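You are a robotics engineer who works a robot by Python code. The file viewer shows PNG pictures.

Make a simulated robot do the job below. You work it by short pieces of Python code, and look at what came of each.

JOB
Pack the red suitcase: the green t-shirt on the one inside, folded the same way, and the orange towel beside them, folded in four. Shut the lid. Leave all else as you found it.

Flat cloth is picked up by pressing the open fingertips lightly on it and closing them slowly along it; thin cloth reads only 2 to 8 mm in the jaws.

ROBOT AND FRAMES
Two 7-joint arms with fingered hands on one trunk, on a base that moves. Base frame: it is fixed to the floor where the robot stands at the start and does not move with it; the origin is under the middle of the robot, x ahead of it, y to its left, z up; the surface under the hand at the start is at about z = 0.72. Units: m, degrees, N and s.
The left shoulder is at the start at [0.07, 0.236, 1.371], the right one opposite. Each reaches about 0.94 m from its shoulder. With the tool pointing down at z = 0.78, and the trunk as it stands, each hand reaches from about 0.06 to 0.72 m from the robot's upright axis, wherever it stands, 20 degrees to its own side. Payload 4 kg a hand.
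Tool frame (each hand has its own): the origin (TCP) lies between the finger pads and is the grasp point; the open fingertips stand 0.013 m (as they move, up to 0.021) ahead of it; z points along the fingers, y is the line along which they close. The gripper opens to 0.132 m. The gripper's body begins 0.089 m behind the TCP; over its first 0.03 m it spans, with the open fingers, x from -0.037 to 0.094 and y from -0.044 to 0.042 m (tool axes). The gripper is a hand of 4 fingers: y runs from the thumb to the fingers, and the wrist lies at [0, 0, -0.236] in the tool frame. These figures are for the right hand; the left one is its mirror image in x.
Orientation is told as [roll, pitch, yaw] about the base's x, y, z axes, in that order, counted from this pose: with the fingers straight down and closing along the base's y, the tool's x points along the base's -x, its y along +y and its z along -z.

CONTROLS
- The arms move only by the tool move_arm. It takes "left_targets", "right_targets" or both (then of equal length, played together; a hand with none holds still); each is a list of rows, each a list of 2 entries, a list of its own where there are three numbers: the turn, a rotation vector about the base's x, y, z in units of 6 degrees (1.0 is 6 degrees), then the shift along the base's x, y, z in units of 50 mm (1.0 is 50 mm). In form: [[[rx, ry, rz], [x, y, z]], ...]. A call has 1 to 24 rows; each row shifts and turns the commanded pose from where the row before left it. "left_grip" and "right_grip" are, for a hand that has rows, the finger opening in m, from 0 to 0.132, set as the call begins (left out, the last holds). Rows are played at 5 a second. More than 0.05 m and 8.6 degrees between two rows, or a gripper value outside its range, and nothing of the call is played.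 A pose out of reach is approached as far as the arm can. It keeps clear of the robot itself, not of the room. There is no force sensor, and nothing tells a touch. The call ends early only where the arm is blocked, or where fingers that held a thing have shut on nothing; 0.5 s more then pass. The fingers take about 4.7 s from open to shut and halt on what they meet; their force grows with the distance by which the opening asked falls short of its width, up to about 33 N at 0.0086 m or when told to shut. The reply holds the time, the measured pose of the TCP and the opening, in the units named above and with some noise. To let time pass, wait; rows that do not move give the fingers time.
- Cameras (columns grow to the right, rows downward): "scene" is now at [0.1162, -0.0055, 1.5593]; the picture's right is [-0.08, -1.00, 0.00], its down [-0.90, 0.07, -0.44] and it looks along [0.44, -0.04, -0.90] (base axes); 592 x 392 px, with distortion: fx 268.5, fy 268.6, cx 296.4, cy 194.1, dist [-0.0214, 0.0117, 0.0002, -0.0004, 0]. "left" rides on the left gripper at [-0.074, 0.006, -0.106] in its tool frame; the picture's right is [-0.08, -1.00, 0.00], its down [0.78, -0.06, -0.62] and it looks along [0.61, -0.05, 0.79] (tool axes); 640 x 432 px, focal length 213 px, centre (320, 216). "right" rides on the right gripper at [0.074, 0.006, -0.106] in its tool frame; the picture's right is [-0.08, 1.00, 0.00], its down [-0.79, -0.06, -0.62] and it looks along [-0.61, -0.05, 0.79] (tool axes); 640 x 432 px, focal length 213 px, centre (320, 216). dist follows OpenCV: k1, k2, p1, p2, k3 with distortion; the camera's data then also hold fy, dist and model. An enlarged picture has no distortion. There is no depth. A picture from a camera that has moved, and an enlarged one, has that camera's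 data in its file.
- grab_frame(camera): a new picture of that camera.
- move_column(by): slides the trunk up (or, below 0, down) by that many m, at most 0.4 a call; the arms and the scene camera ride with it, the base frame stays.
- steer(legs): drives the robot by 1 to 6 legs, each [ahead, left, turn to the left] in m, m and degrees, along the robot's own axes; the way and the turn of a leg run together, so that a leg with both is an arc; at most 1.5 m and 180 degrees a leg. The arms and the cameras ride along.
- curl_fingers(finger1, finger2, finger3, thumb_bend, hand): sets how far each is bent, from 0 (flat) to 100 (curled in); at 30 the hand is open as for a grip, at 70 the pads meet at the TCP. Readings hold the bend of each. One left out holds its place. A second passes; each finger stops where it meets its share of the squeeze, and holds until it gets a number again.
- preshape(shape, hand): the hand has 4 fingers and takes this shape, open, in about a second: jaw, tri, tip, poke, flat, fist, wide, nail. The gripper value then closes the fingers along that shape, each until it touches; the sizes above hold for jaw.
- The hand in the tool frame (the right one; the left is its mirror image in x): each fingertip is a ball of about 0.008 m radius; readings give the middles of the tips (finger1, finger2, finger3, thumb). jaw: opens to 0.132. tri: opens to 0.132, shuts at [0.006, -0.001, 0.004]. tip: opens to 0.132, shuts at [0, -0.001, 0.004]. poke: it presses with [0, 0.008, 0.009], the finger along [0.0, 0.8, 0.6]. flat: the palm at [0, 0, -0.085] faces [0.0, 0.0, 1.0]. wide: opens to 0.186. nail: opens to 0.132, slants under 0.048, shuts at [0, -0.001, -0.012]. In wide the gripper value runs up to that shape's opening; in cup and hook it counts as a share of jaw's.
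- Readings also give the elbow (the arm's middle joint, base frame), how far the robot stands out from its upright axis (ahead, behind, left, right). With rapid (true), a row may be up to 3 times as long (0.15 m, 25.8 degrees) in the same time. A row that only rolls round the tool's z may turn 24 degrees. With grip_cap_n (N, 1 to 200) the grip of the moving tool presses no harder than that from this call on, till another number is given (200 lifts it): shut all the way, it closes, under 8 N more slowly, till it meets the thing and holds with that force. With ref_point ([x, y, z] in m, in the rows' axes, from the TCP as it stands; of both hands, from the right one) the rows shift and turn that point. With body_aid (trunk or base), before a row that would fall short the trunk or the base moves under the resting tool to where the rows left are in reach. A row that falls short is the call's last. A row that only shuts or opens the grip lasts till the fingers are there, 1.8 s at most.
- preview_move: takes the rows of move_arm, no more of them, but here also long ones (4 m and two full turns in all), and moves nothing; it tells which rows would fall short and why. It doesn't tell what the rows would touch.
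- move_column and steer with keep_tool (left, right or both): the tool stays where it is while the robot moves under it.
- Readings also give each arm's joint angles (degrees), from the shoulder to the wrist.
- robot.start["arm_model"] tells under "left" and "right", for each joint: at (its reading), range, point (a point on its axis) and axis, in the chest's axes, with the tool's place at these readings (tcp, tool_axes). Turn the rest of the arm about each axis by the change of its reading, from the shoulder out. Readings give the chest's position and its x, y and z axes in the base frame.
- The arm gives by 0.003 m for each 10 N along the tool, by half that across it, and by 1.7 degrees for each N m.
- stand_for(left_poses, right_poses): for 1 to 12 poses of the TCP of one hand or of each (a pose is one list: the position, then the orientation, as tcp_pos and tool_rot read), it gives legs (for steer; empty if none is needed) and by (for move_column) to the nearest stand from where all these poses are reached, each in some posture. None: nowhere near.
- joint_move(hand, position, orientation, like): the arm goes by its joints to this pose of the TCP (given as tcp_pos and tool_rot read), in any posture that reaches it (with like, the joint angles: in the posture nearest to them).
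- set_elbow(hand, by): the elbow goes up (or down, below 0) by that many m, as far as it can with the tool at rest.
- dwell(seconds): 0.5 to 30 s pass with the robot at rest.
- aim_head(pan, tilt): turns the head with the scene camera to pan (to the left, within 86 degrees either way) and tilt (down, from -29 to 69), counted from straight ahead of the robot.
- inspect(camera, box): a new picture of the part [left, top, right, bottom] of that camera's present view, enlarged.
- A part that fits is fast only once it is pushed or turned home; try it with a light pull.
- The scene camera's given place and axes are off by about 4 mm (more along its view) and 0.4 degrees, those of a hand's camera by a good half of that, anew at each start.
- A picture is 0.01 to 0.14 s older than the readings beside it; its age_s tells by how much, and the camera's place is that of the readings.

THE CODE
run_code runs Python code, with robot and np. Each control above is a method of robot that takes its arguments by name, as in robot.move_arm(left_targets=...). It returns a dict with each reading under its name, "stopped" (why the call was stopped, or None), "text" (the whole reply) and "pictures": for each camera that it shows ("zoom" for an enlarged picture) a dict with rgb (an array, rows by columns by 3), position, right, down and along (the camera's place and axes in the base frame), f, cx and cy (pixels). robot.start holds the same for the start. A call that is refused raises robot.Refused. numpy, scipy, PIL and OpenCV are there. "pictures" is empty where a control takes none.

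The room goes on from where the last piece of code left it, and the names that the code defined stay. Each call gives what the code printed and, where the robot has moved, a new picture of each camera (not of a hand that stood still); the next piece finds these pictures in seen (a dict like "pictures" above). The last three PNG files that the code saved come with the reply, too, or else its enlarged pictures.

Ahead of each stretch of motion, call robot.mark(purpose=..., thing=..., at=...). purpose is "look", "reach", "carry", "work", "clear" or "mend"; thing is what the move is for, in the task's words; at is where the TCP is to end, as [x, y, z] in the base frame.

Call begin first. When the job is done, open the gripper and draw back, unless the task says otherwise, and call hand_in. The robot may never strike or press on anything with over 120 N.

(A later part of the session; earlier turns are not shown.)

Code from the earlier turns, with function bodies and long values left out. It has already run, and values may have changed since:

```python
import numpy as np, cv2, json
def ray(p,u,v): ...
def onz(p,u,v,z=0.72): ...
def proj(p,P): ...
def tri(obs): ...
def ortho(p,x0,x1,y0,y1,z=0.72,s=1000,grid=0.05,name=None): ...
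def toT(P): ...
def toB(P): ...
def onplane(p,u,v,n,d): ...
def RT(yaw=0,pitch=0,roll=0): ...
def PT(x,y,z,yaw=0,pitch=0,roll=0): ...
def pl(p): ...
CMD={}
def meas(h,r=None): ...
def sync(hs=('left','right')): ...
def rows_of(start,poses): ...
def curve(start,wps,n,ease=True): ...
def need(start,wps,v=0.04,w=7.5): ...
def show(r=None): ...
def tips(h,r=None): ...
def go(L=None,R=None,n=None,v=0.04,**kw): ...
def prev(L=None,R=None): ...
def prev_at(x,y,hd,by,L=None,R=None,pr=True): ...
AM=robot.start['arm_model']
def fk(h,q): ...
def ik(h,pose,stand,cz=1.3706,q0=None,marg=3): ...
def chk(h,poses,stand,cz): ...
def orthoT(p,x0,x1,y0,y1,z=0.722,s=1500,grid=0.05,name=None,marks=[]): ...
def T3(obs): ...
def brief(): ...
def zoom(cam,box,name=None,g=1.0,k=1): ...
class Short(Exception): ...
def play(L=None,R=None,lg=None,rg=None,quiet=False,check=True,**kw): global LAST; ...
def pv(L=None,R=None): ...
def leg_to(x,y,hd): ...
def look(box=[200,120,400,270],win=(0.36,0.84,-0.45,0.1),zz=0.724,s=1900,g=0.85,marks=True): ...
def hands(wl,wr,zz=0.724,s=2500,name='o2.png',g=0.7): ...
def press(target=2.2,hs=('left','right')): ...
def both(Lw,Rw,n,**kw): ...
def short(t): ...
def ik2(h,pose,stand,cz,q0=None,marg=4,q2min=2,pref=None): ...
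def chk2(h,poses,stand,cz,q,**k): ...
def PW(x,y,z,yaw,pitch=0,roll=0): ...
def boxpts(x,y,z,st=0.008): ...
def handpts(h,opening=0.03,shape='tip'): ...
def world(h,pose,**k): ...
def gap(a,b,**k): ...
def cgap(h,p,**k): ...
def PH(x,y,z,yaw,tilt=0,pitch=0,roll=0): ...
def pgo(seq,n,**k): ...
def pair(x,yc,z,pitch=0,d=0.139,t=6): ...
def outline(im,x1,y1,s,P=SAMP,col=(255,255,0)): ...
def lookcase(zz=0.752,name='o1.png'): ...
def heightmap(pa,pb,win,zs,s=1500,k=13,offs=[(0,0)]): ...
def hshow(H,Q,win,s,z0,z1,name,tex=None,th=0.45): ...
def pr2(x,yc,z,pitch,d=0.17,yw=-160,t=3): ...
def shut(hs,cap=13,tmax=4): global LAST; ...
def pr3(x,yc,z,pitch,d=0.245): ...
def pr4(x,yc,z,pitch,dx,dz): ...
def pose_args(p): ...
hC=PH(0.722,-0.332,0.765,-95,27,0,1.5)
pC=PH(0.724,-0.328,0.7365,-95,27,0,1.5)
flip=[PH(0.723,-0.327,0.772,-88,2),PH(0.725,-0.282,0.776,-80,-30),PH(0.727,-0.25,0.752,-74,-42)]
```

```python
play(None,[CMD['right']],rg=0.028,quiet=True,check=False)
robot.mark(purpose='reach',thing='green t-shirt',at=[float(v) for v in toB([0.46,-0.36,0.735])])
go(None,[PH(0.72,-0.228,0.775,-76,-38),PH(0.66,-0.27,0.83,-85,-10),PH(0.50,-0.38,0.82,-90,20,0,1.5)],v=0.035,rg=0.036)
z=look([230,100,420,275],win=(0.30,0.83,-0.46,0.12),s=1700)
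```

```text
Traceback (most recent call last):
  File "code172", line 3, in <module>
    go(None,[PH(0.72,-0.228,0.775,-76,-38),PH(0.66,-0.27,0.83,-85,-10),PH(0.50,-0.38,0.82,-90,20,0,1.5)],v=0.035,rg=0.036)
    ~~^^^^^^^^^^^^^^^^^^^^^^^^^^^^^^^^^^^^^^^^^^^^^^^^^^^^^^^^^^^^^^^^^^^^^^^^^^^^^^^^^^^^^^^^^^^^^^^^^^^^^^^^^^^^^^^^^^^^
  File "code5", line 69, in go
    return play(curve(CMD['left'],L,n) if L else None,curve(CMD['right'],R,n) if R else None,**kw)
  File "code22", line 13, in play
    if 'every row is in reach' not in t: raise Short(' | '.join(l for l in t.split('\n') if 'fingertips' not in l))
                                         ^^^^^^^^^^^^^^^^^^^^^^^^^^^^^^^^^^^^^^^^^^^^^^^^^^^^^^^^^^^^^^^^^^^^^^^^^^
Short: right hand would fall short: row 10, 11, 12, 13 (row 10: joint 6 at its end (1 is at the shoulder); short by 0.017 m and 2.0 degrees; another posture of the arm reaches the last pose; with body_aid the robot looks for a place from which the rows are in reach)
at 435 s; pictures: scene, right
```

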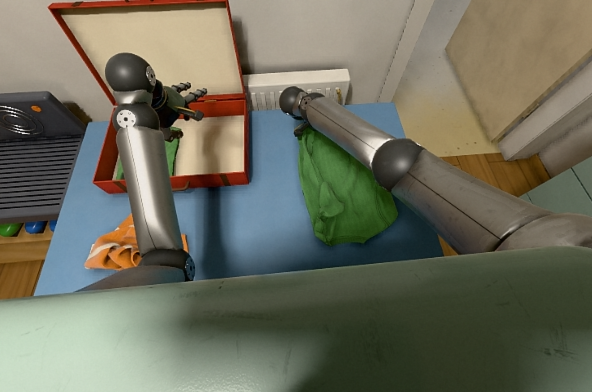

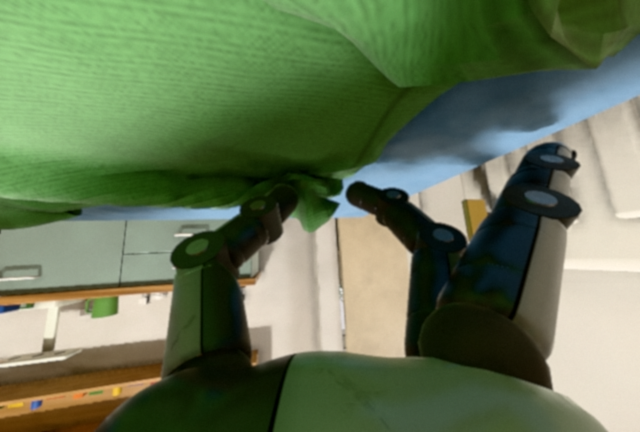

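```python
go(None,[PH(0.72,-0.228,0.775,-76,-38),PH(0.67,-0.29,0.795,-85,-10)],v=0.035,rg=0.036,quiet=True)
LAST=robot.move_column(by=0.07); sync()
go(None,[PH(0.49,-0.40,0.80,-90,15,0,1.5)],v=0.035)
z=look([230,110,420,275],win=(0.30,0.83,-0.46,0.12),s=1700)
```

```text
t 441.2 stopped None base [0.0456, -0.0477, 8.4] chest z 1.3343
  left T [0.6595 0.2005 0.9693] rpy [  18.1    8.2 -113.6] err mm [-0.1 -1.   0.8] w 0.0299 bend [1.0, 61.0, 1.0, 61.0] q [20.5, -1.4, 4.8, 103.4, -6.0, -103.9, -24.0]
  right T [ 0.4894 -0.3999  0.801 ] rpy [  1.8  14.8 -89.8] err mm [-0.6  0.1  1. ] w 0.0362 bend [0.0, 59.0, 2.0, 59.0] q [9.3, -10.2, 37.1, 98.9, -1.9, -107.4, -33.2]
at 441 s; pictures: scene, right, left, o1.png
```

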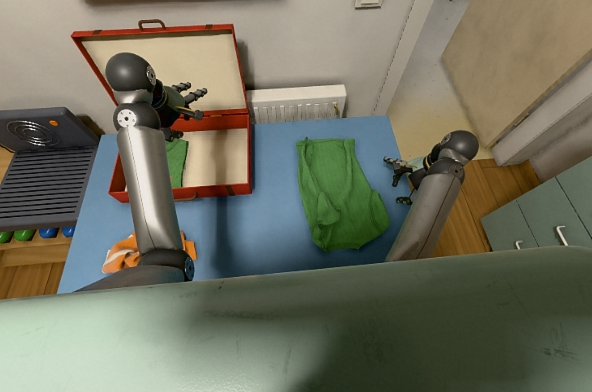

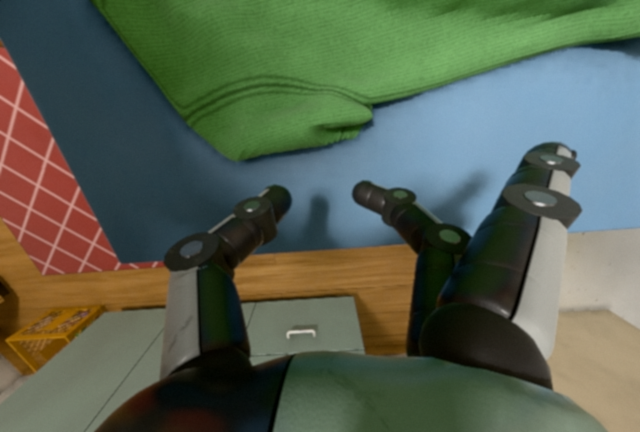

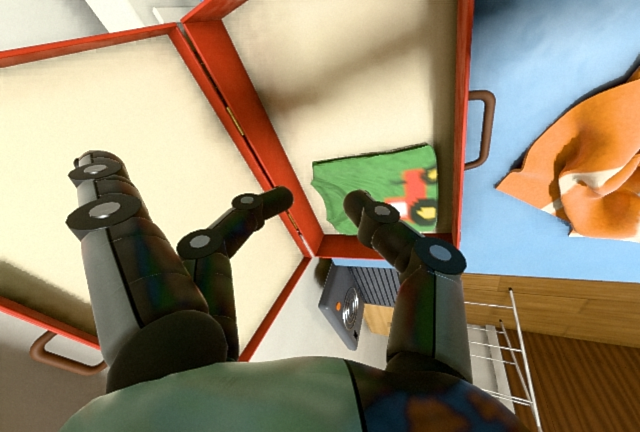

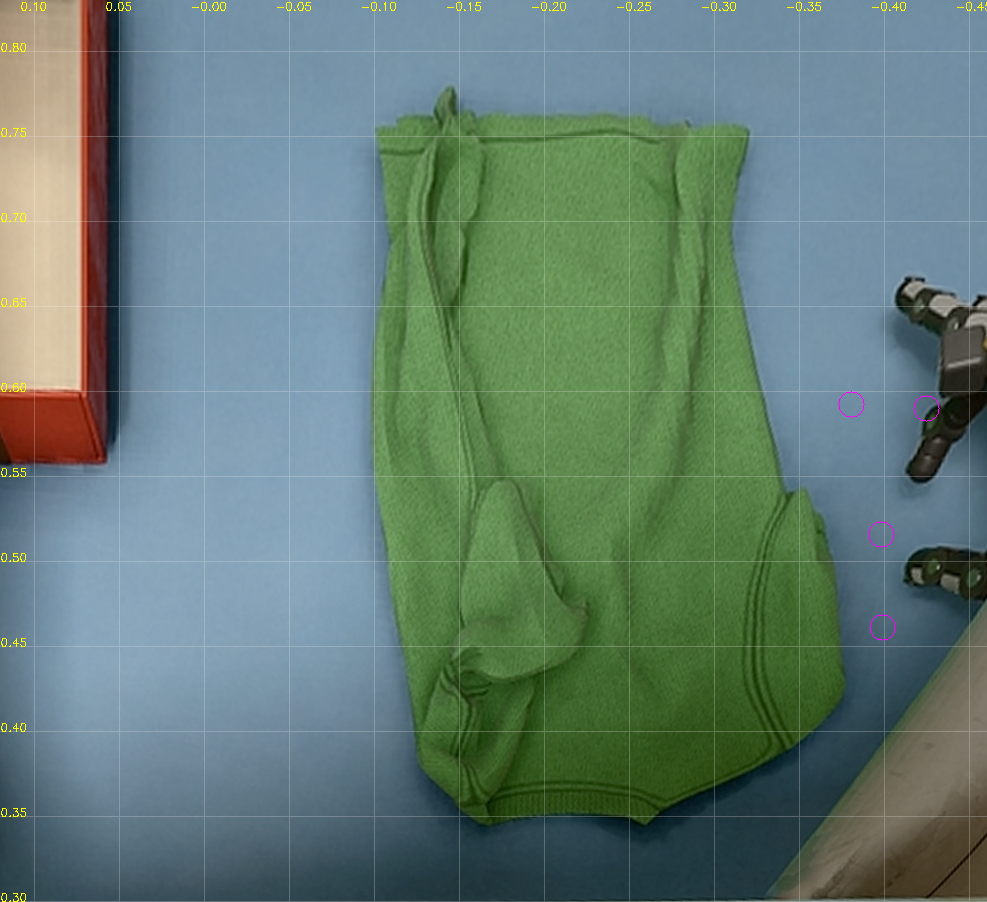

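```python
pS=PH(0.468,-0.362,0.7365,-88,20,0,1.5)
for te,ye in ((-45,-80),(-40,-75),(-35,-70)):
    flip=[PH(0.464,-0.345,0.79,-88,-8),PH(0.458,-0.285,0.795,(ye-88)/2,te+10),PH(0.454,-0.228,0.757,ye,te)]
    print(te,ye,pv(None,curve(CMD['right'],[pS],5)+curve(pS,flip,14))[:200])
go(None,[PH(0.472,-0.372,0.775,-88,19,0,1.5),PH(0.469,-0.365,0.758,-88,20,0,1.5)],n=4,rg=0.042,quiet=True)
hands(None,(0.47,-0.33),zz=0.728,s=3000)
```

```text
-45 -80 every row is in reach
-40 -75 every row is in reach
-35 -70 every row is in reach
at 443 s; pictures: scene, right, o2.png
```

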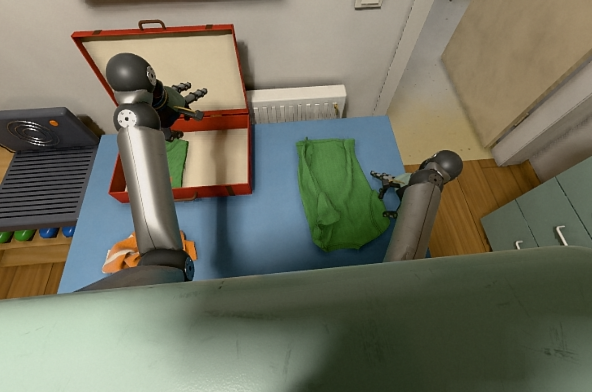

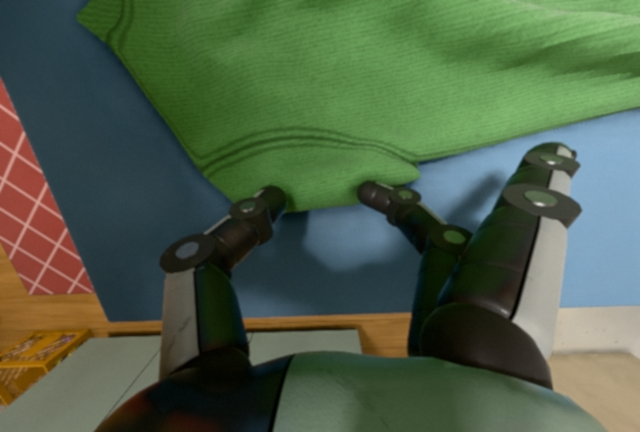

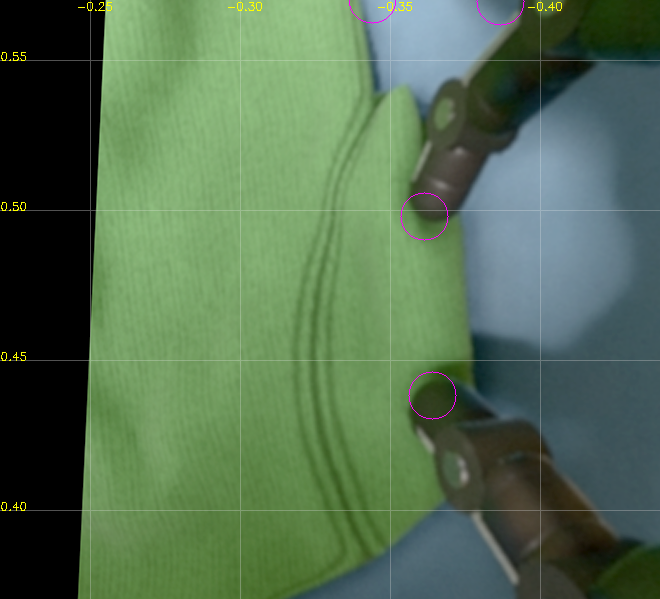

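```python
robot.mark(purpose='work',thing='green t-shirt',at=[float(v) for v in toB([0.454,-0.225,0.755])])
go(None,[PH(0.467,-0.365,0.7365,-88,20,0,1.5)],n=3,quiet=True); brief()
press(2.2,hs=('right',)); shut(['right'],cap=13)
flip=[PH(0.464,-0.35,0.792,-88,-10),PH(0.458,-0.285,0.80,-84,-36),PH(0.455,-0.235,0.775,-81,-44),PH(0.454,-0.222,0.757,-80,-45)]
go(None,flip,n=16)
z=look([230,110,420,275],win=(0.30,0.83,-0.46,0.12),s=1700)
```

```text
443.9  | l cmd z 0.9685 dz 0.6 tipz [-12.    4.7 -12.1   4.4] tipy [103.4  22.8 103.3 -24.8] w 0.0299 | r cmd z 0.7365 dz 3.1 tipz [-11.5   4.8 -11.3   2.5] tipy [103.   29.2 100.5 -30.2] w 0.0421
447.0  | l cmd z 0.9685 dz 0.9 tipz [-12.    4.7 -12.1   4.4] tipy [103.4  22.8 103.3 -24.8] w 0.0299 | r cmd z 0.7365 dz 3.4 tipz [-2.3  6.  -1.2  4.1] tipy [ 89.2   4.8  88.9 -14.5] w 0.0005
Traceback (most recent call last):
  File "code175", line 5, in <module>
    go(None,flip,n=16)
    ~~^^^^^^^^^^^^^^^^
  File "code5", line 69, in go
    return play(curve(CMD['left'],L,n) if L else None,curve(CMD['right'],R,n) if R else None,**kw)
  File "code22", line 13, in play
    if 'every row is in reach' not in t: raise Short(' | '.join(l for l in t.split('\n') if 'fingertips' not in l))
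                                         ^^^^^^^^^^^^^^^^^^^^^^^^^^^^^^^^^^^^^^^^^^^^^^^^^^^^^^^^^^^^^^^^^^^^^^^^^^
Short: right hand would fall short: row 13, 14 (row 13: joint 6 at its end (1 is at the shoulder); short by 0.01 m and 2.0 degrees; another posture of the arm reaches the last pose; with body_aid the robot looks for a place from which the rows are in reach)
at 448 s; pictures: scene, right
```

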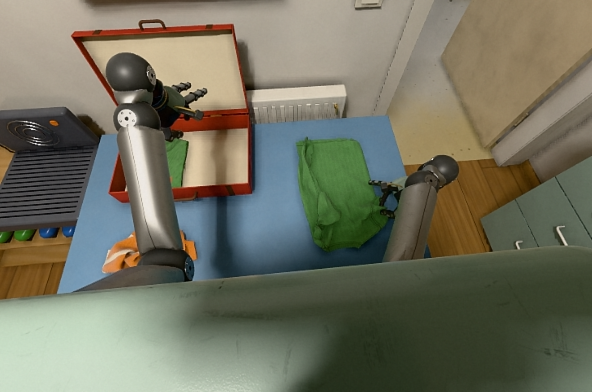

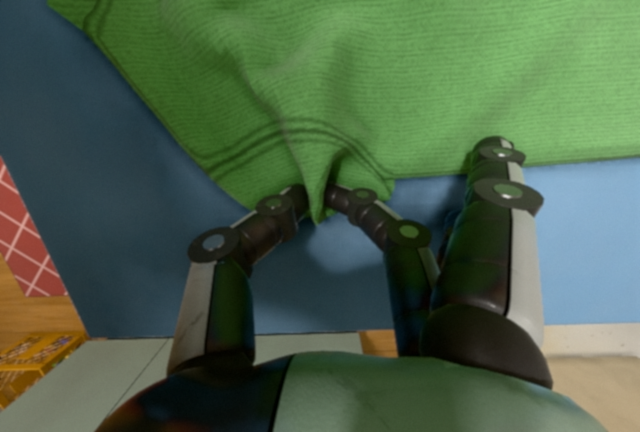

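```python
flip=[PH(0.464,-0.35,0.792,-84,-10),PH(0.458,-0.285,0.80,-74,-34),PH(0.455,-0.235,0.775,-70,-41),PH(0.454,-0.222,0.757,-70,-43)]
go(None,flip,n=16)
z=look([230,110,420,275],win=(0.30,0.83,-0.46,0.12),s=1700)
```

```text
t 452.1 stopped None base [0.0456, -0.0477, 8.4] chest z 1.3342
  left T [0.6596 0.201  0.9692] rpy [  18.1    8.2 -113.6] err mm [-0.1 -0.5  0.7] w 0.0299 bend [1.0, 61.0, 1.0, 61.0] q [20.5, -1.4, 4.8, 103.5, -6.0, -103.9, -24.0]
  right T [ 0.4538 -0.2215  0.7579] rpy [  0.1 -43.1 -69.9] err mm [-0.3  0.5  0.9] w 0.0004 bend [26.0, 71.0, 19.0, 67.0] q [26.9, 21.8, -82.0, 91.1, 12.2, -110.7, 38.7]
at 452 s; pictures: scene, right, o1.png
```

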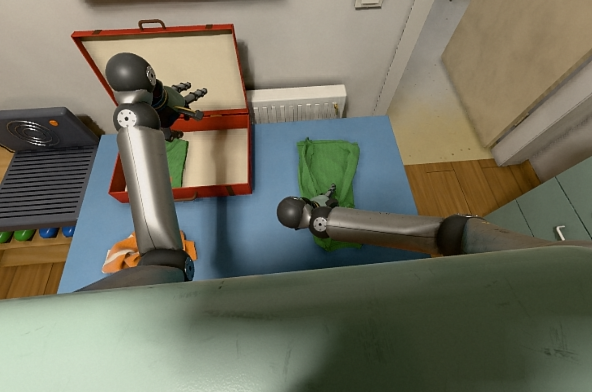

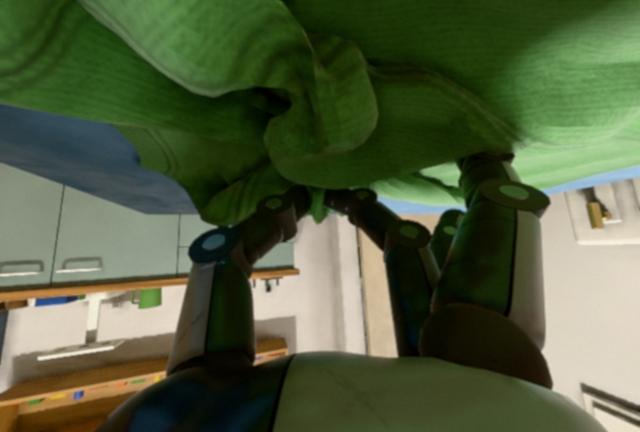

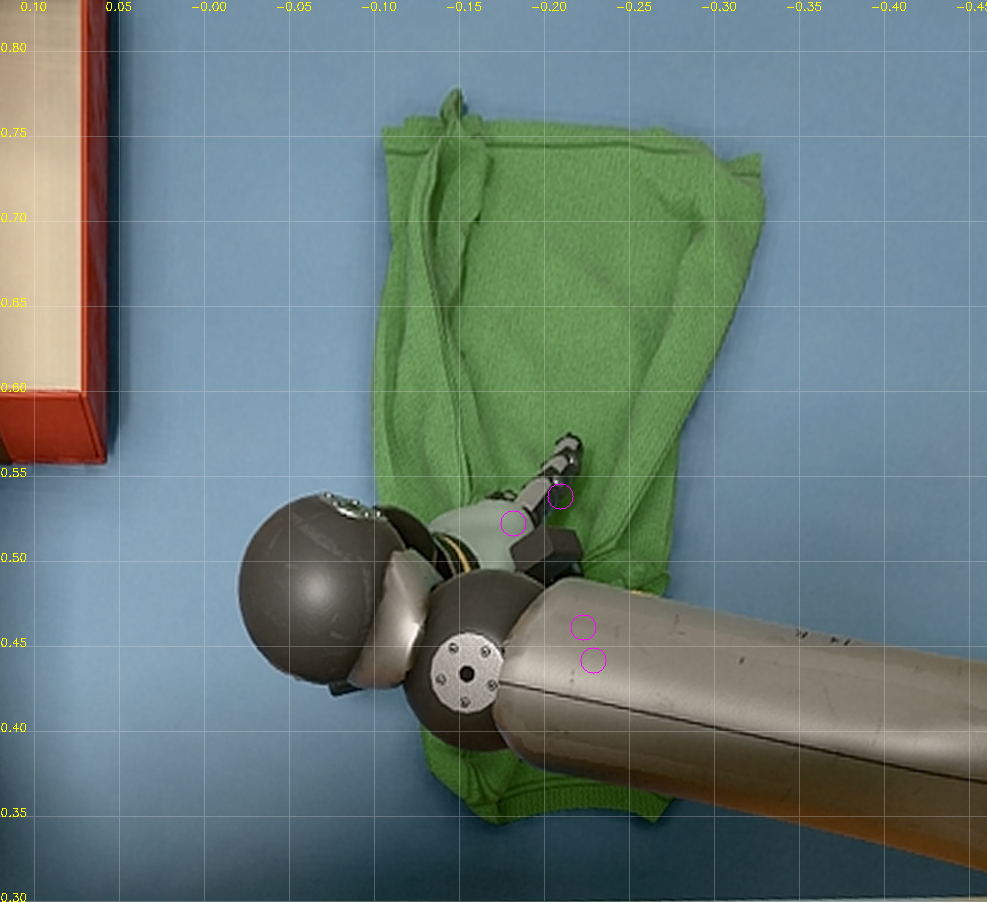

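```python
go(None,[PH(0.455,-0.238,0.763,-70,-42),PH(0.456,-0.248,0.752,-70,-40)],n=4,quiet=True)
play(None,[CMD['right']],rg=0.034,quiet=True,check=False)
robot.mark(purpose='reach',thing='green t-shirt',at=[float(v) for v in toB([0.70,-0.32,0.735])])
go(None,[PH(0.45,-0.228,0.785,-72,-36),PH(0.52,-0.29,0.825,-85,-5),PH(0.64,-0.39,0.81,-95,20,0,1)],v=0.035)
z=look([230,110,420,275],win=(0.30,0.83,-0.46,0.12),s=1700)
```

```text
t 458.7 stopped None base [0.0456, -0.0476, 8.4] chest z 1.3342
  left T [0.6591 0.2006 0.9696] rpy [  18.1    8.3 -113.6] err mm [-0.5 -0.9  1.1] w 0.0299 bend [1.0, 61.0, 1.0, 61.0] q [20.4, -1.5, 4.8, 103.7, -6.0, -104.0, -24.0]
  right T [ 0.6402 -0.3898  0.8107] rpy [  1.3  20.  -95. ] err mm [0.1 0.2 0.7] w 0.0335 bend [2.0, 60.0, 1.0, 60.0] q [31.1, -1.3, 29.5, 66.5, 21.8, -99.8, -40.9]
at 459 s; pictures: scene, right, o1.png
```

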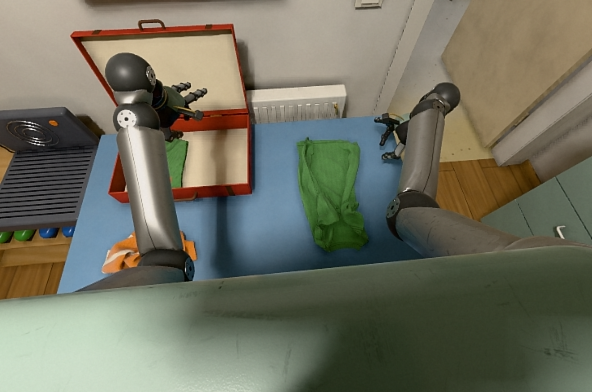

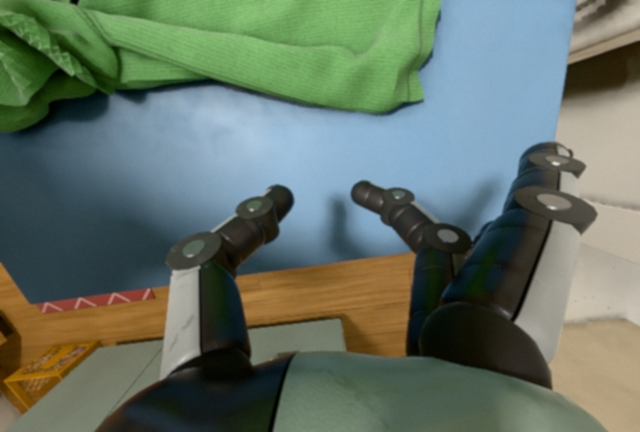

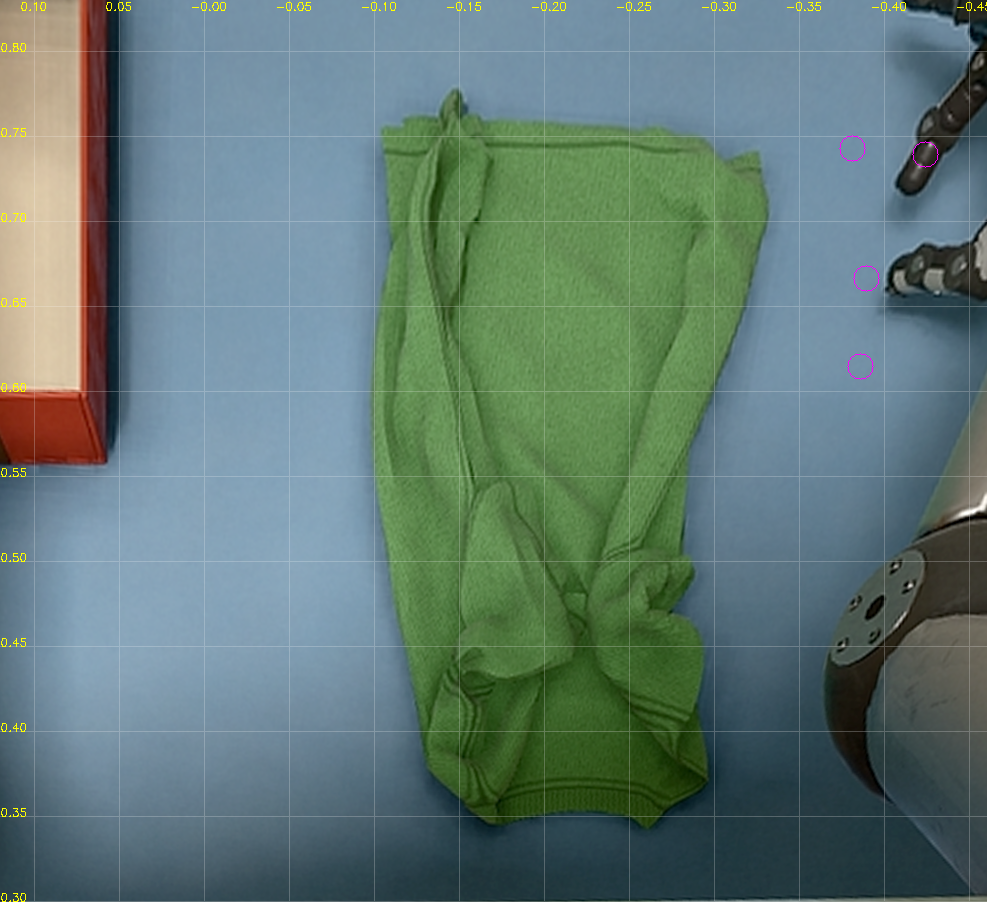

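```python
pC=PH(0.708,-0.32,0.736,-100,22,0,1.5)
bx0,by0,bh0=LAST['robot x, y, heading']
for te,ye in ((-42,-74),(-42,-60),(-35,-55)):
    flip=[PH(0.712,-0.305,0.785,-90,-5),PH(0.72,-0.262,0.785,(ye-85)/2,te+8),PH(0.724,-0.232,0.755,ye,te)]
    for by in (0,-0.04):
        print(te,ye,by,prev_at(bx0,by0,bh0,by,None,curve(CMD['right'],[pC],5)+curve(pC,flip,12),pr=False)[:170])
zs=zoom('scene',[295,130,385,255],'z1.png',g=0.7,k=1.8)
```

```text
-42 -74 0 right hand would fall short: row 16, 17 (row 16: the arm is stretched; short by 0.005 m and 1.0 degrees; the last pose is in reach with the trunk moved by -0.15 m; with b
-42 -74 -0.04 every row is in reach
-42 -60 0 every row is in reach
-42 -60 -0.04 every row is in reach
-35 -55 0 every row is in reach
-35 -55 -0.04 every row is in reach
at 459 s; pictures: scene, z1.png
```

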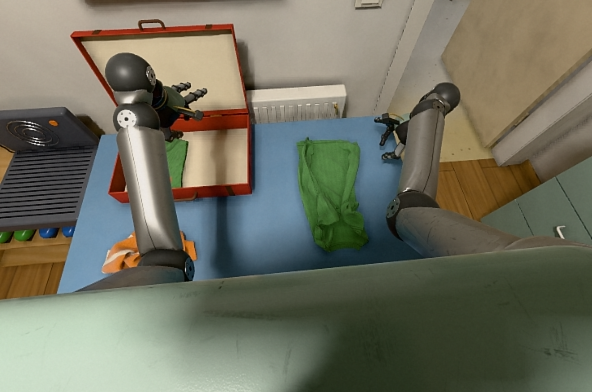

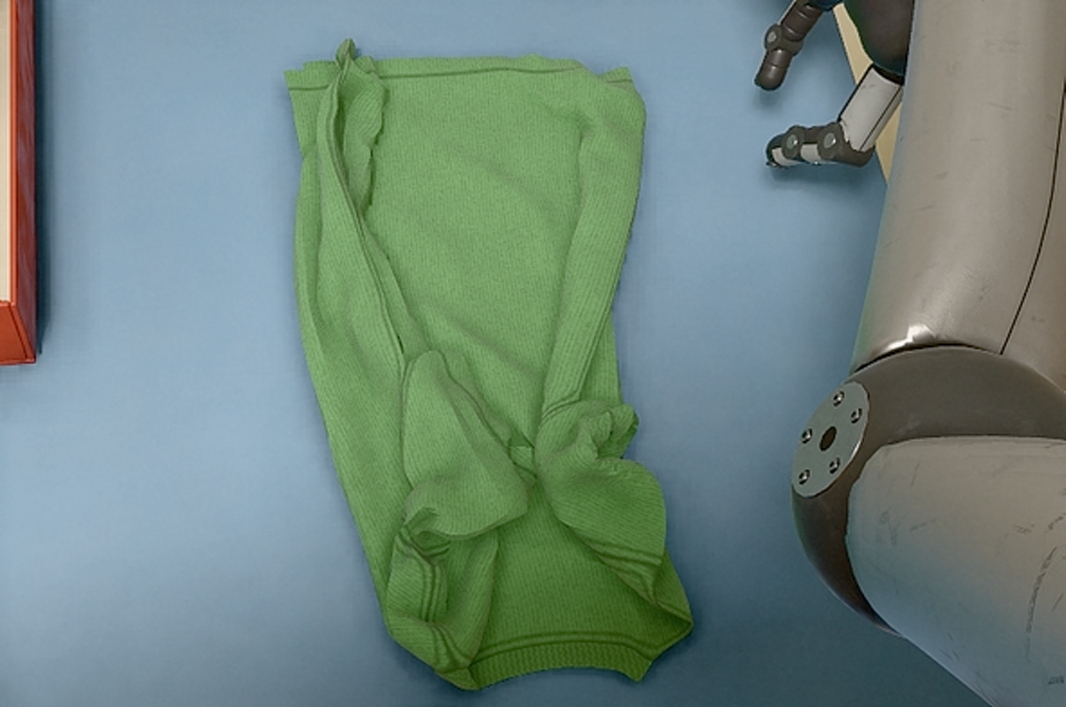

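```python
go(None,[PH(0.69,-0.345,0.785,-98,22,0,1.5),PH(0.706,-0.326,0.76,-100,22,0,1.5)],v=0.025,quiet=True)
hands(None,(0.69,-0.30),zz=0.729,s=3000)
```

```text
at 460 s; pictures: scene, right, o2.png
```

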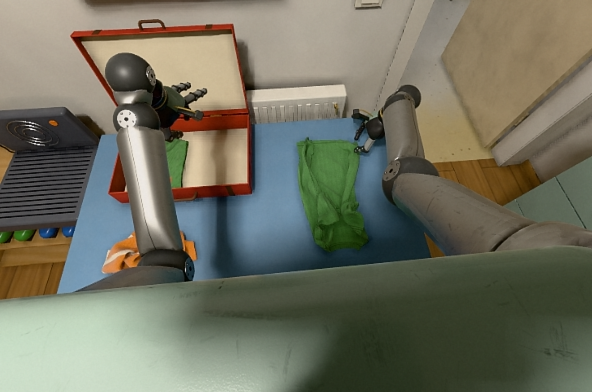

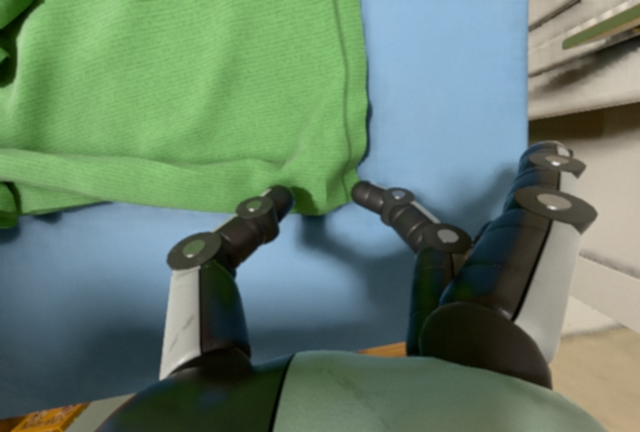

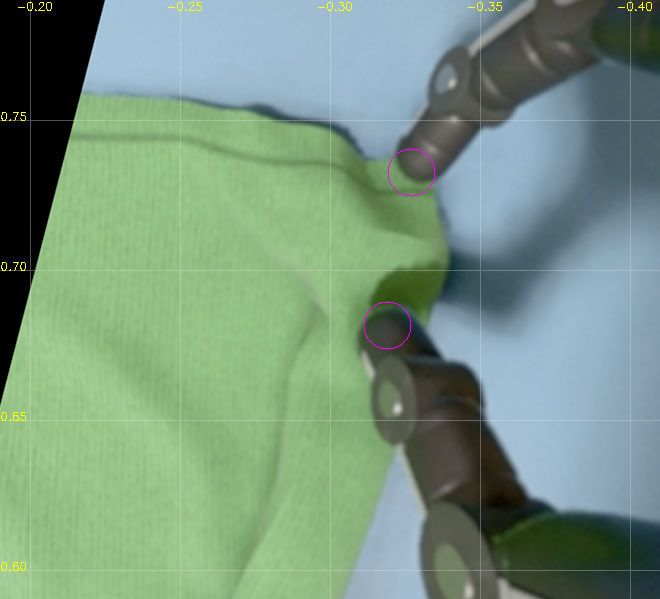

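```python
robot.mark(purpose='work',thing='green t-shirt',at=[float(v) for v in toB([0.722,-0.228,0.752])])
go(None,[PH(0.703,-0.328,0.7355,-100,22,0,1.5)],n=3,quiet=True); brief()
press(2.2,hs=('right',)); shut(['right'],cap=13)
flip=[PH(0.708,-0.315,0.785,-88,-8),PH(0.716,-0.268,0.785,-72,-36),PH(0.72,-0.24,0.766,-65,-43),PH(0.722,-0.226,0.751,-64,-44)]
go(None,flip,n=14,quiet=True)
play(None,[CMD['right']],rg=0.026,quiet=True,check=False)
```

```text
461.5  | l cmd z 0.9685 dz 0.7 tipz [-12.    4.7 -12.1   4.4] tipy [103.4  22.8 103.3 -24.8] w 0.0299 | r cmd z 0.7355 dz 2.9 tipz [-11.8   5.8 -11.6   4.2] tipy [101.4  25.7 101.9 -25.8] w 0.0338
464.2  | l cmd z 0.9685 dz 0.7 tipz [-12.    4.7 -12.1   4.4] tipy [103.4  22.8 103.3 -24.8] w 0.0299 | r cmd z 0.7355 dz 3.3 tipz [-0.9  5.9 -1.5  3.1] tipy [ 88.    4.6  88.6 -14.1] w 0.0000
at 469 s; pictures: scene, right
```

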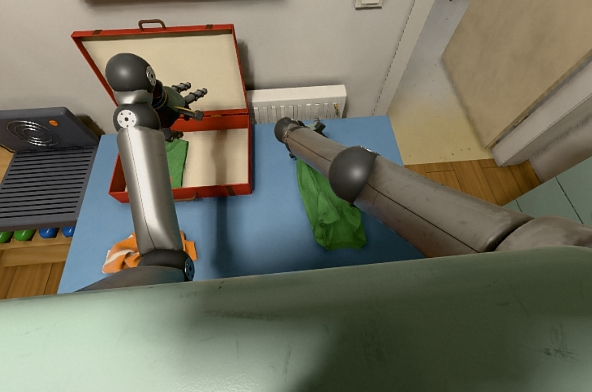

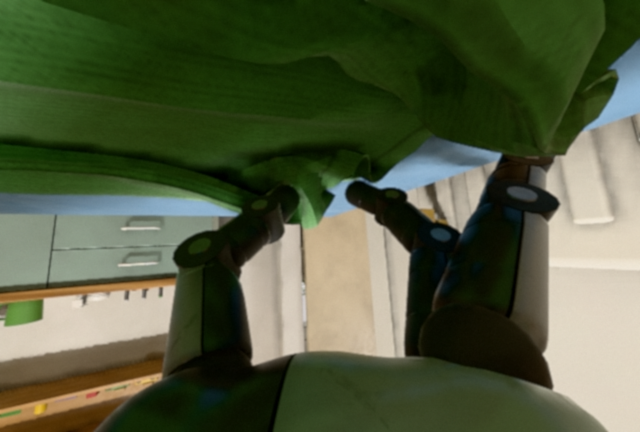

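```python
robot.mark(purpose='clear',thing='green t-shirt',at=[float(v) for v in toB([0.45,-0.38,0.83])])
go(None,[PH(0.714,-0.21,0.778,-66,-40),PH(0.65,-0.28,0.835,-95,-10),PH(0.47,-0.39,0.83,-135,5,-8)],v=0.035,rg=0.038)
z=look([230,110,420,275],win=(0.30,0.83,-0.46,0.12),s=1700)
zs=zoom('scene',[295,130,385,255],'z1.png',g=0.7,k=1.8)
```

```text
t 474.5 stopped None base [0.0456, -0.0477, 8.4] chest z 1.3351
  left T [0.6593 0.2006 0.9693] rpy [  18.1    8.3 -113.6] err mm [-0.3 -0.9  0.8] w 0.0299 bend [1.0, 61.0, 1.0, 61.0] q [20.5, -1.4, 4.8, 103.3, -6.0, -103.8, -24.0]
  right T [ 0.4704 -0.3894  0.8311] rpy [   6.    10.4 -134.2] err mm [0.3 0.7 1.1] w 0.0358 bend [1.0, 59.0, 2.0, 59.0] q [-6.4, 1.9, 8.1, 114.2, 47.5, -100.1, -9.1]
at 475 s; pictures: scene, right, o1.png, z1.png
```

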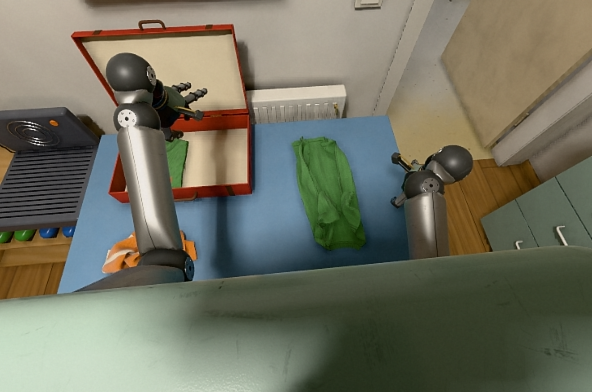

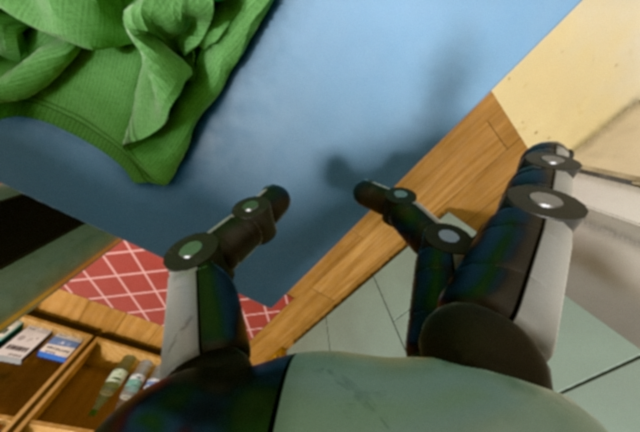

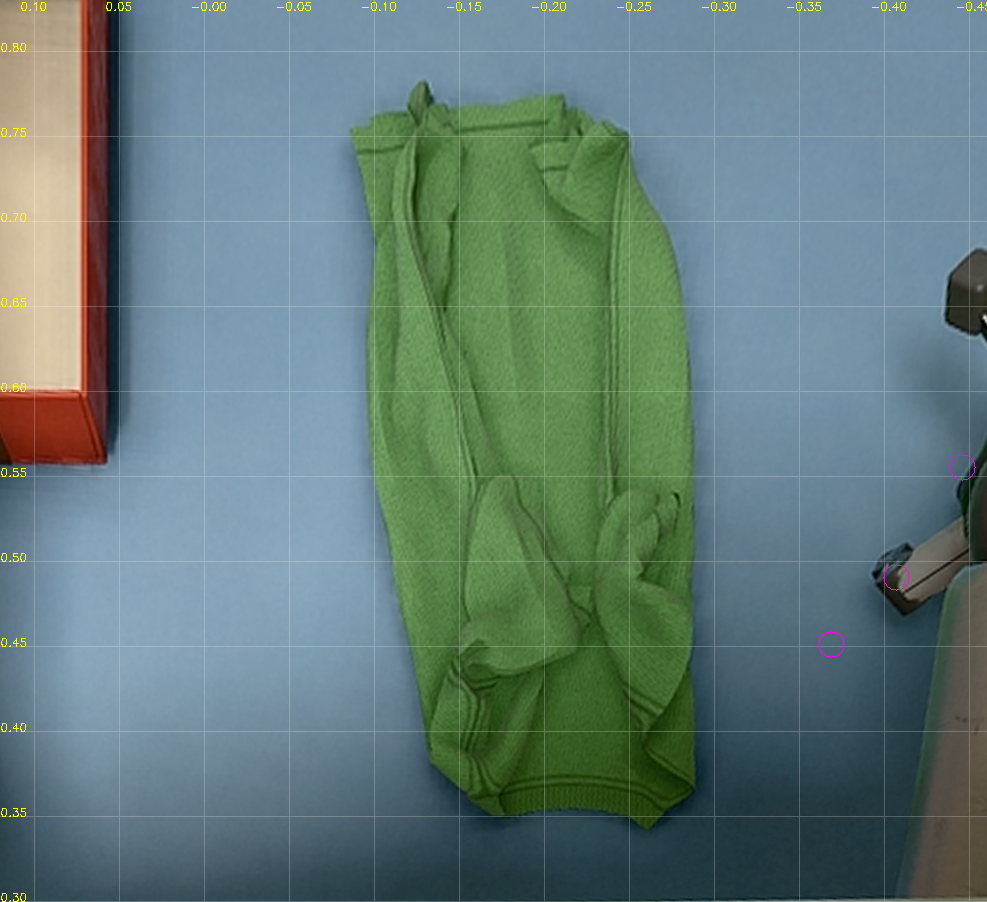

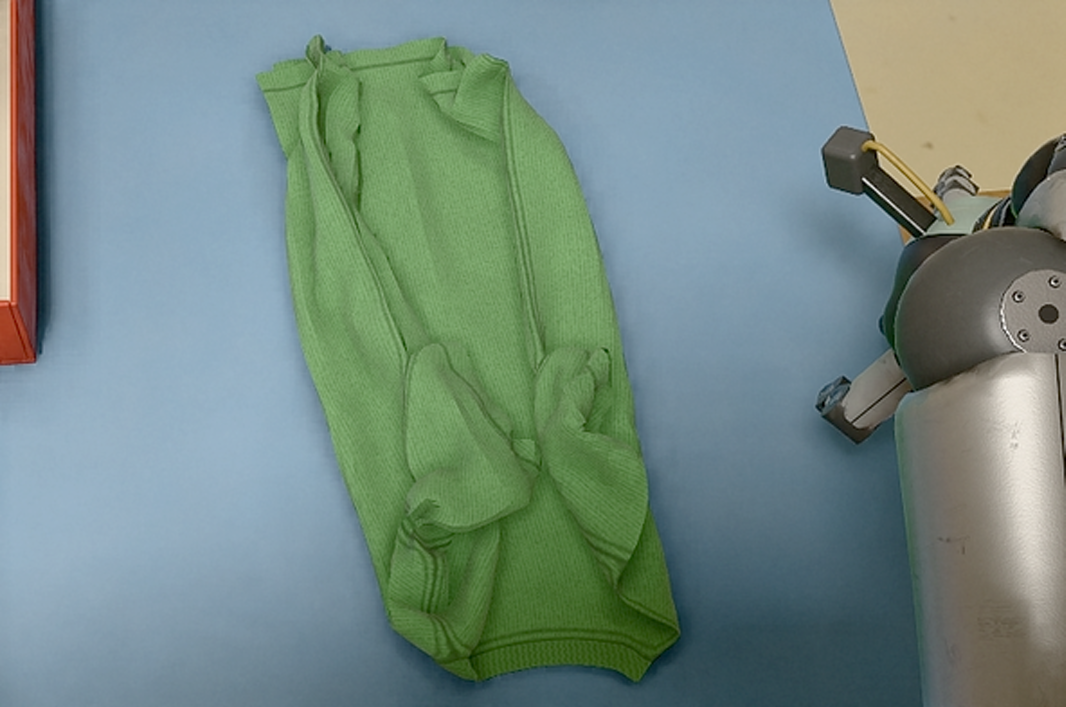

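```python
def pq(xl,yl,xr,yr,z,pitch=0,t=25,yw=-90,roll=0): return PH(xl,yl,z,yw,-t,pitch,roll),PH(xr,yr,z,yw,t,pitch,roll)
for t in (20,24,28):
    s_=pq(0.402,-0.148,0.392,-0.275,0.737,0,t,-90,1.5); print(t,round(gap(*s_,opening=0.04,shape='tip'),3),round(gap(*s_,opening=0.005,shape='tip'),3))
T_=24
pk=pq(0.402,-0.148,0.392,-0.275,0.737,0,T_,-90,1.5); hv=pq(0.40,-0.146,0.39,-0.277,0.78,0,T_,-90,1.5)
arc=[pq(0.44,-0.144,0.435,-0.271,0.83,-8,T_),pq(0.55,-0.13,0.555,-0.257,0.885,-15,T_),pq(0.65,-0.115,0.665,-0.242,0.845,-12,T_),pq(0.69,-0.108,0.71,-0.235,0.765,-8,T_),pq(0.78,-0.10,0.80,-0.227,0.76,-25,T_)]
Lp=curve(CMD['left'],[PH(0.50,0.02,0.88,-100,-15,-10),hv[0],pk[0]],10)+[a[0] for a in arc]; Rp=curve(CMD['right'],[hv[1],pk[1]],10)+[a[1] for a in arc]
for by in (0,-0.03,-0.06): print(by,prev_at(bx0,by0,bh0,by,Lp,Rp,pr=False))
```

```text
20 0.011 0.011
24 0.027 0.027
28 0.044 0.044
0 left hand would fall short: row 8, 9, 10, 11, 12, 13, 14, 15 (row 8: the arm would meet the robot's body; short by 0.051 m and 4.0 degrees; the last pose is in reach with | right hand would fall short: row 10, 14, 15 (row 10: the arm would meet the robot's body; short by 0.009 m and 0.0 degrees; another posture of the arm reaches the last po
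-0.03 left hand would fall short: row 8, 9, 10, 11, 12, 13, 14, 15 (row 8: the arm would meet the robot's body; short by 0.031 m and 2.0 degrees; another posture of the arm rea
-0.06 left hand would fall short: row 2, 3, 4, 5, 8, 9, 10, 11, 12, 13, 14, 15 (row 2: joint 6 at its end (1 is at the shoulder); short by 0.015 m and 2.0 degrees; another post | right hand would fall short: row 7, 8, 11, 12, 13 (row 7: the arm would meet the robot's body; short by 0.005 m and 3.0 degrees; another posture of the arm reaches the la
at 475 s; pictures: scene
```

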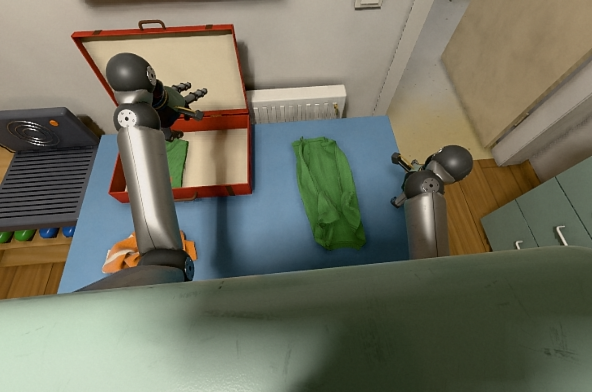

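```python
print({k:v for k,v in LAST.items() if 'out' in k or 'stand' in k})
bb=toB([0.02,-0.08,0])
for stand in [(bx0,by0,bh0),(bb[0],bb[1],bh0),(toB([0.0,-0.07,0])[0],toB([0.0,-0.07,0])[1],bh0-10)]:
  for yw,tl in [(-90,-25),(-90,-38),(-110,-28),(-125,-25),(-143,-15)]:
    p=PH(0.402,-0.148,0.737,yw,tl,0,1.5); h=PH(0.40,-0.14,0.79,yw,tl,0,1.5)
    Lp=curve(CMD['left'],[PH(0.50,0.05,0.88,(yw-113)/2,-15,-10),h,p],12)
    print(np.round(stand,2),yw,tl,prev_at(*stand,0,Lp,None,pr=False)[:130])
```

```text
{"right joints allow a turn about the tool's z of": [190.0, -120.0], 'stands out': [0.72, 0.29, 0.3, 0.44]}
[ 0.05 -0.05  8.4 ] -90 -25 left hand would fall short: row 9, 10, 11, 12 (row 9: the arm would meet the robot's body; short by 0.024 m and 2.0 degrees; anoth
[ 0.05 -0.05  8.4 ] -90 -38 left hand would fall short: row 8, 9, 10, 11, 12 (row 8: the arm would meet the robot's body; short by 0.01 m and 1.0 degrees; ano
[ 0.05 -0.05  8.4 ] -110 -28 left hand would fall short: row 9, 10, 11, 12 (row 9: the arm would meet the robot's body; short by 0.024 m and 2.0 degrees; anoth
[ 0.05 -0.05  8.4 ] -125 -25 left hand would fall short: row 9, 10, 11, 12 (row 9: the arm would meet the robot's body; short by 0.024 m and 2.0 degrees; anoth
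[ 0.05 -0.05  8.4 ] -143 -15 left hand would fall short: row 10, 11, 12 (row 10: the arm would meet the robot's body; short by 0.032 m and 3.0 degrees; another
[ 0.03 -0.08  8.4 ] -90 -25 left hand would fall short: row 9, 10, 11, 12 (row 9: the arm would meet the robot's body; short by 0.024 m and 2.0 degrees; anoth
[ 0.03 -0.08  8.4 ] -90 -38 left hand would fall short: row 8, 9, 10, 11, 12 (row 8: the arm would meet the robot's body; short by 0.009 m and 1.0 degrees; an
[ 0.03 -0.08  8.4 ] -110 -28 left hand would fall short: row 9, 10, 11, 12 (row 9: the arm would meet the robot's body; short by 0.024 m and 2.0 degrees; anoth
[ 0.03 -0.08  8.4 ] -125 -25 left hand would fall short: row 9, 10, 11, 12 (row 9: the arm would meet the robot's body; short by 0.012 m and 1.0 degrees; anoth
[ 0.03 -0.08  8.4 ] -143 -15 left hand would fall short: row 10, 11, 12 (row 10: the arm would meet the robot's body; short by 0.021 m and 2.0 degrees; another
[ 0.01 -0.07 -1.6 ] -90 -25 left hand would fall short: row 9, 10, 11, 12 (row 9: the arm would meet the robot's body; short by 0.012 m and 1.0 degrees; anoth
[ 0.01 -0.07 -1.6 ] -90 -38 left hand would fall short: row 9, 10, 11, 12 (row 9: the arm would meet the robot's body; short by 0.047 m and 6.0 degrees; anoth
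[ 0.01 -0.07 -1.6 ] -110 -28 left hand would fall short: row 9, 10, 11, 12 (row 9: the arm would meet the robot's body; short by 0.009 m and 1.0 degrees; anoth
[ 0.01 -0.07 -1.6 ] -125 -25 left hand would fall short: row 10, 11, 12 (row 10: the arm would meet the robot's body; short by 0.03 m and 3.0 degrees; another 
[ 0.01 -0.07 -1.6 ] -143 -15 left hand would fall short: row 11, 12 (row 11: the arm would meet the robot's body; short by 0.029 m and 1.0 degrees; another pos
at 475 s; pictures: scene
```

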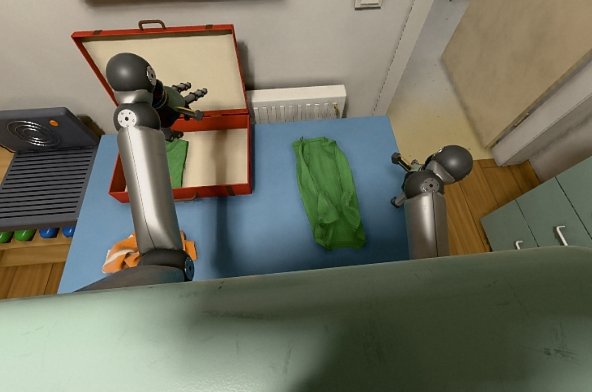

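```python
def P6(p): a,b=pose_args(p); return a+b
r_=robot.stand_for(left_poses=[P6(pk[0])]+[P6(a[0]) for a in arc],right_poses=[P6(pk[1])]+[P6(a[1]) for a in arc]); print(r_['text'][:600] if isinstance(r_,dict) else r_)
r_=robot.stand_for(left_poses=[P6(pk[0]),P6(hv[0])]); print(r_['text'][:400])
print([j for j in robot.start['arm_model']['left']] )
```

```text
legs: []
by: -0.3
legs: []
by: 0.0
['at', 'range', 'point', 'axis', 'slides', 'tcp', 'tool_axes']
at 475 s; pictures: scene
```

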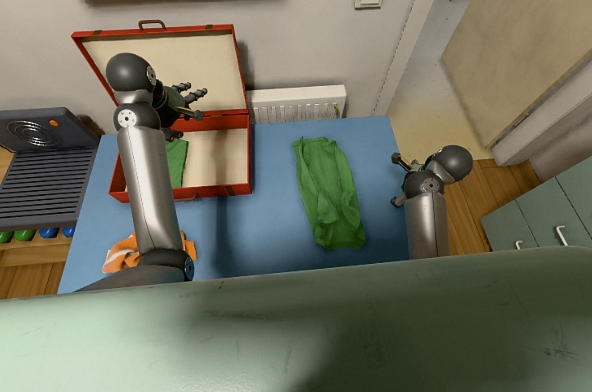

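```python
print(AM['left']['range'])
hv=pq(0.40,-0.13,0.39,-0.285,0.83,0,T_,-90,1.5)
for q0 in ([15,15,-70,100,65,-95,0],[30,20,-85,100,60,-90,10],[40,25,-90,100,40,-80,30]):
    print(q0); chk2('left',[hv[0],pk[0]]+[a[0] for a in arc[:2]],(bx0,by0,bh0),1.335,q0)
```

```text
[[-66.0, 170.0], [-23.0, 147.0], [-147.0, 147.0], [2.0, 144.0], [-84.0, 84.0], [-115.0, 115.0], [-172.0, 172.0]]
[15, 15, -70, 100, 65, -95, 0]
   [ 0.4  -0.13  0.83] [   9.    2.  -61.  106.   80. -105.  -15.] 22.0 7.4 elbow [ 0.14  0.22 -0.34]
   [ 0.402 -0.148  0.737] [  4.   2. -34.  87. -57. -62.  91.] 0.0 0.0 elbow [ 0.12  0.23 -0.34]
   [ 0.44  -0.144  0.83 ] [ 14.   4. -36.  97. -80. -64. 118.] 0.0 0.0 elbow [ 0.18  0.24 -0.33]
   [ 0.55  -0.13   0.885] [ 28.   4. -34.  90. -80. -59. 116.] 0.0 0.0 elbow [ 0.25  0.24 -0.29]
[30, 20, -85, 100, 60, -90, 10]
   [ 0.4  -0.13  0.83] [   9.    2.  -61.  106.   80. -105.  -15.] 22.0 7.4 elbow [ 0.14  0.22 -0.34]
   [ 0.402 -0.148  0.737] [  4.   2. -34.  87. -57. -62.  91.] 0.0 0.0 elbow [ 0.12  0.23 -0.34]
   [ 0.44  -0.144  0.83 ] [ 14.   4. -36.  97. -80. -64. 118.] 0.0 0.0 elbow [ 0.18  0.24 -0.33]
   [ 0.55  -0.13   0.885] [ 28.   4. -34.  90. -80. -59. 116.] 0.0 0.0 elbow [ 0.25  0.24 -0.29]
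[40, 25, -90, 100, 40, -80, 30]
   [ 0.4  -0.13  0.83] [   9.    2.  -61.  106.   80. -105.  -15.] 22.0 7.4 elbow [ 0.14  0.22 -0.34]
   [ 0.402 -0.148  0.737] [  4.   2. -34.  87. -57. -62.  91.] 0.0 0.0 elbow [ 0.12  0.23 -0.34]
   [ 0.44  -0.144  0.83 ] [ 14.   4. -36.  97. -80. -64. 118.] 0.0 0.0 elbow [ 0.18  0.24 -0.33]
   [ 0.55  -0.13   0.885] [ 28.   4. -34.  90. -80. -59. 116.] 0.0 0.0 elbow [ 0.25  0.24 -0.29]
at 475 s; pictures: none, as the robot has not moved
```

```python
import re
def how(t):
    if 'every row' in t: return 'OK'
    m=re.search(r'row ([\d, ]+) \(row \d+: ([^;]+); short by ([\d.]+) m',t); return (m.group(1)[:8],m.group(2)[:22],m.group(3)) if m else t[:80]
for by in (0,0.05):
  for yw,tl,pi in [(-90,-30,0),(-90,-45,0),(-70,-35,0),(-60,-45,0),(-110,-45,0),(-90,-25,-15),(-90,-35,-15)]:
    p=PH(0.402,-0.148,0.737,yw,tl,pi,1.5); h=PH(0.40,-0.13,0.78,yw,tl,pi,1.5)
    Lp=curve(CMD['left'],[PH(0.46,0.14,0.86,(yw-113)/2,tl/2,-15),PH(0.40,0.0,0.81,yw,tl,pi),h,p],20)
    print(by,yw,tl,pi,how(prev_at(bx0,by0,bh0,by,Lp,None,pr=False)))
```

```text
0 -90 -30 0 ('14, 15, ', 'the arm would meet the', '0.022')
0 -90 -45 0 ('11, 12, ', 'the arm would meet the', '0.025')
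0 -70 -35 0 ('12, 13, ', 'the arm would meet the', '0.039')
0 -60 -45 0 ('10, 11, ', 'the arm would meet the', '0.011')
0 -110 -45 0 ('10, 11, ', 'the arm would meet the', '0.019')
0 -90 -25 -15 ('12, 13, ', 'the arm would meet the', '0.03')
0 -90 -35 -15 ('12, 13, ', 'the arm would meet the', '0.039')
0.05 -90 -30 0 ('12, 13, ', 'the arm would meet the', '0.029')
0.05 -90 -45 0 ('11, 12, ', 'the arm would meet the', '0.009')
0.05 -70 -35 0 ('10, 11, ', 'the arm would meet the', '0.032')
0.05 -60 -45 0 ('9, 10, 1', 'the arm would meet the', '0.028')
0.05 -110 -45 0 ('11, 12, ', 'the arm would meet the', '0.006')
0.05 -90 -25 -15 ('10, 11, ', 'the arm would meet the', '0.023')
0.05 -90 -35 -15 ('10, 11, ', 'the arm would meet the', '0.023')
at 475 s; pictures: scene
```

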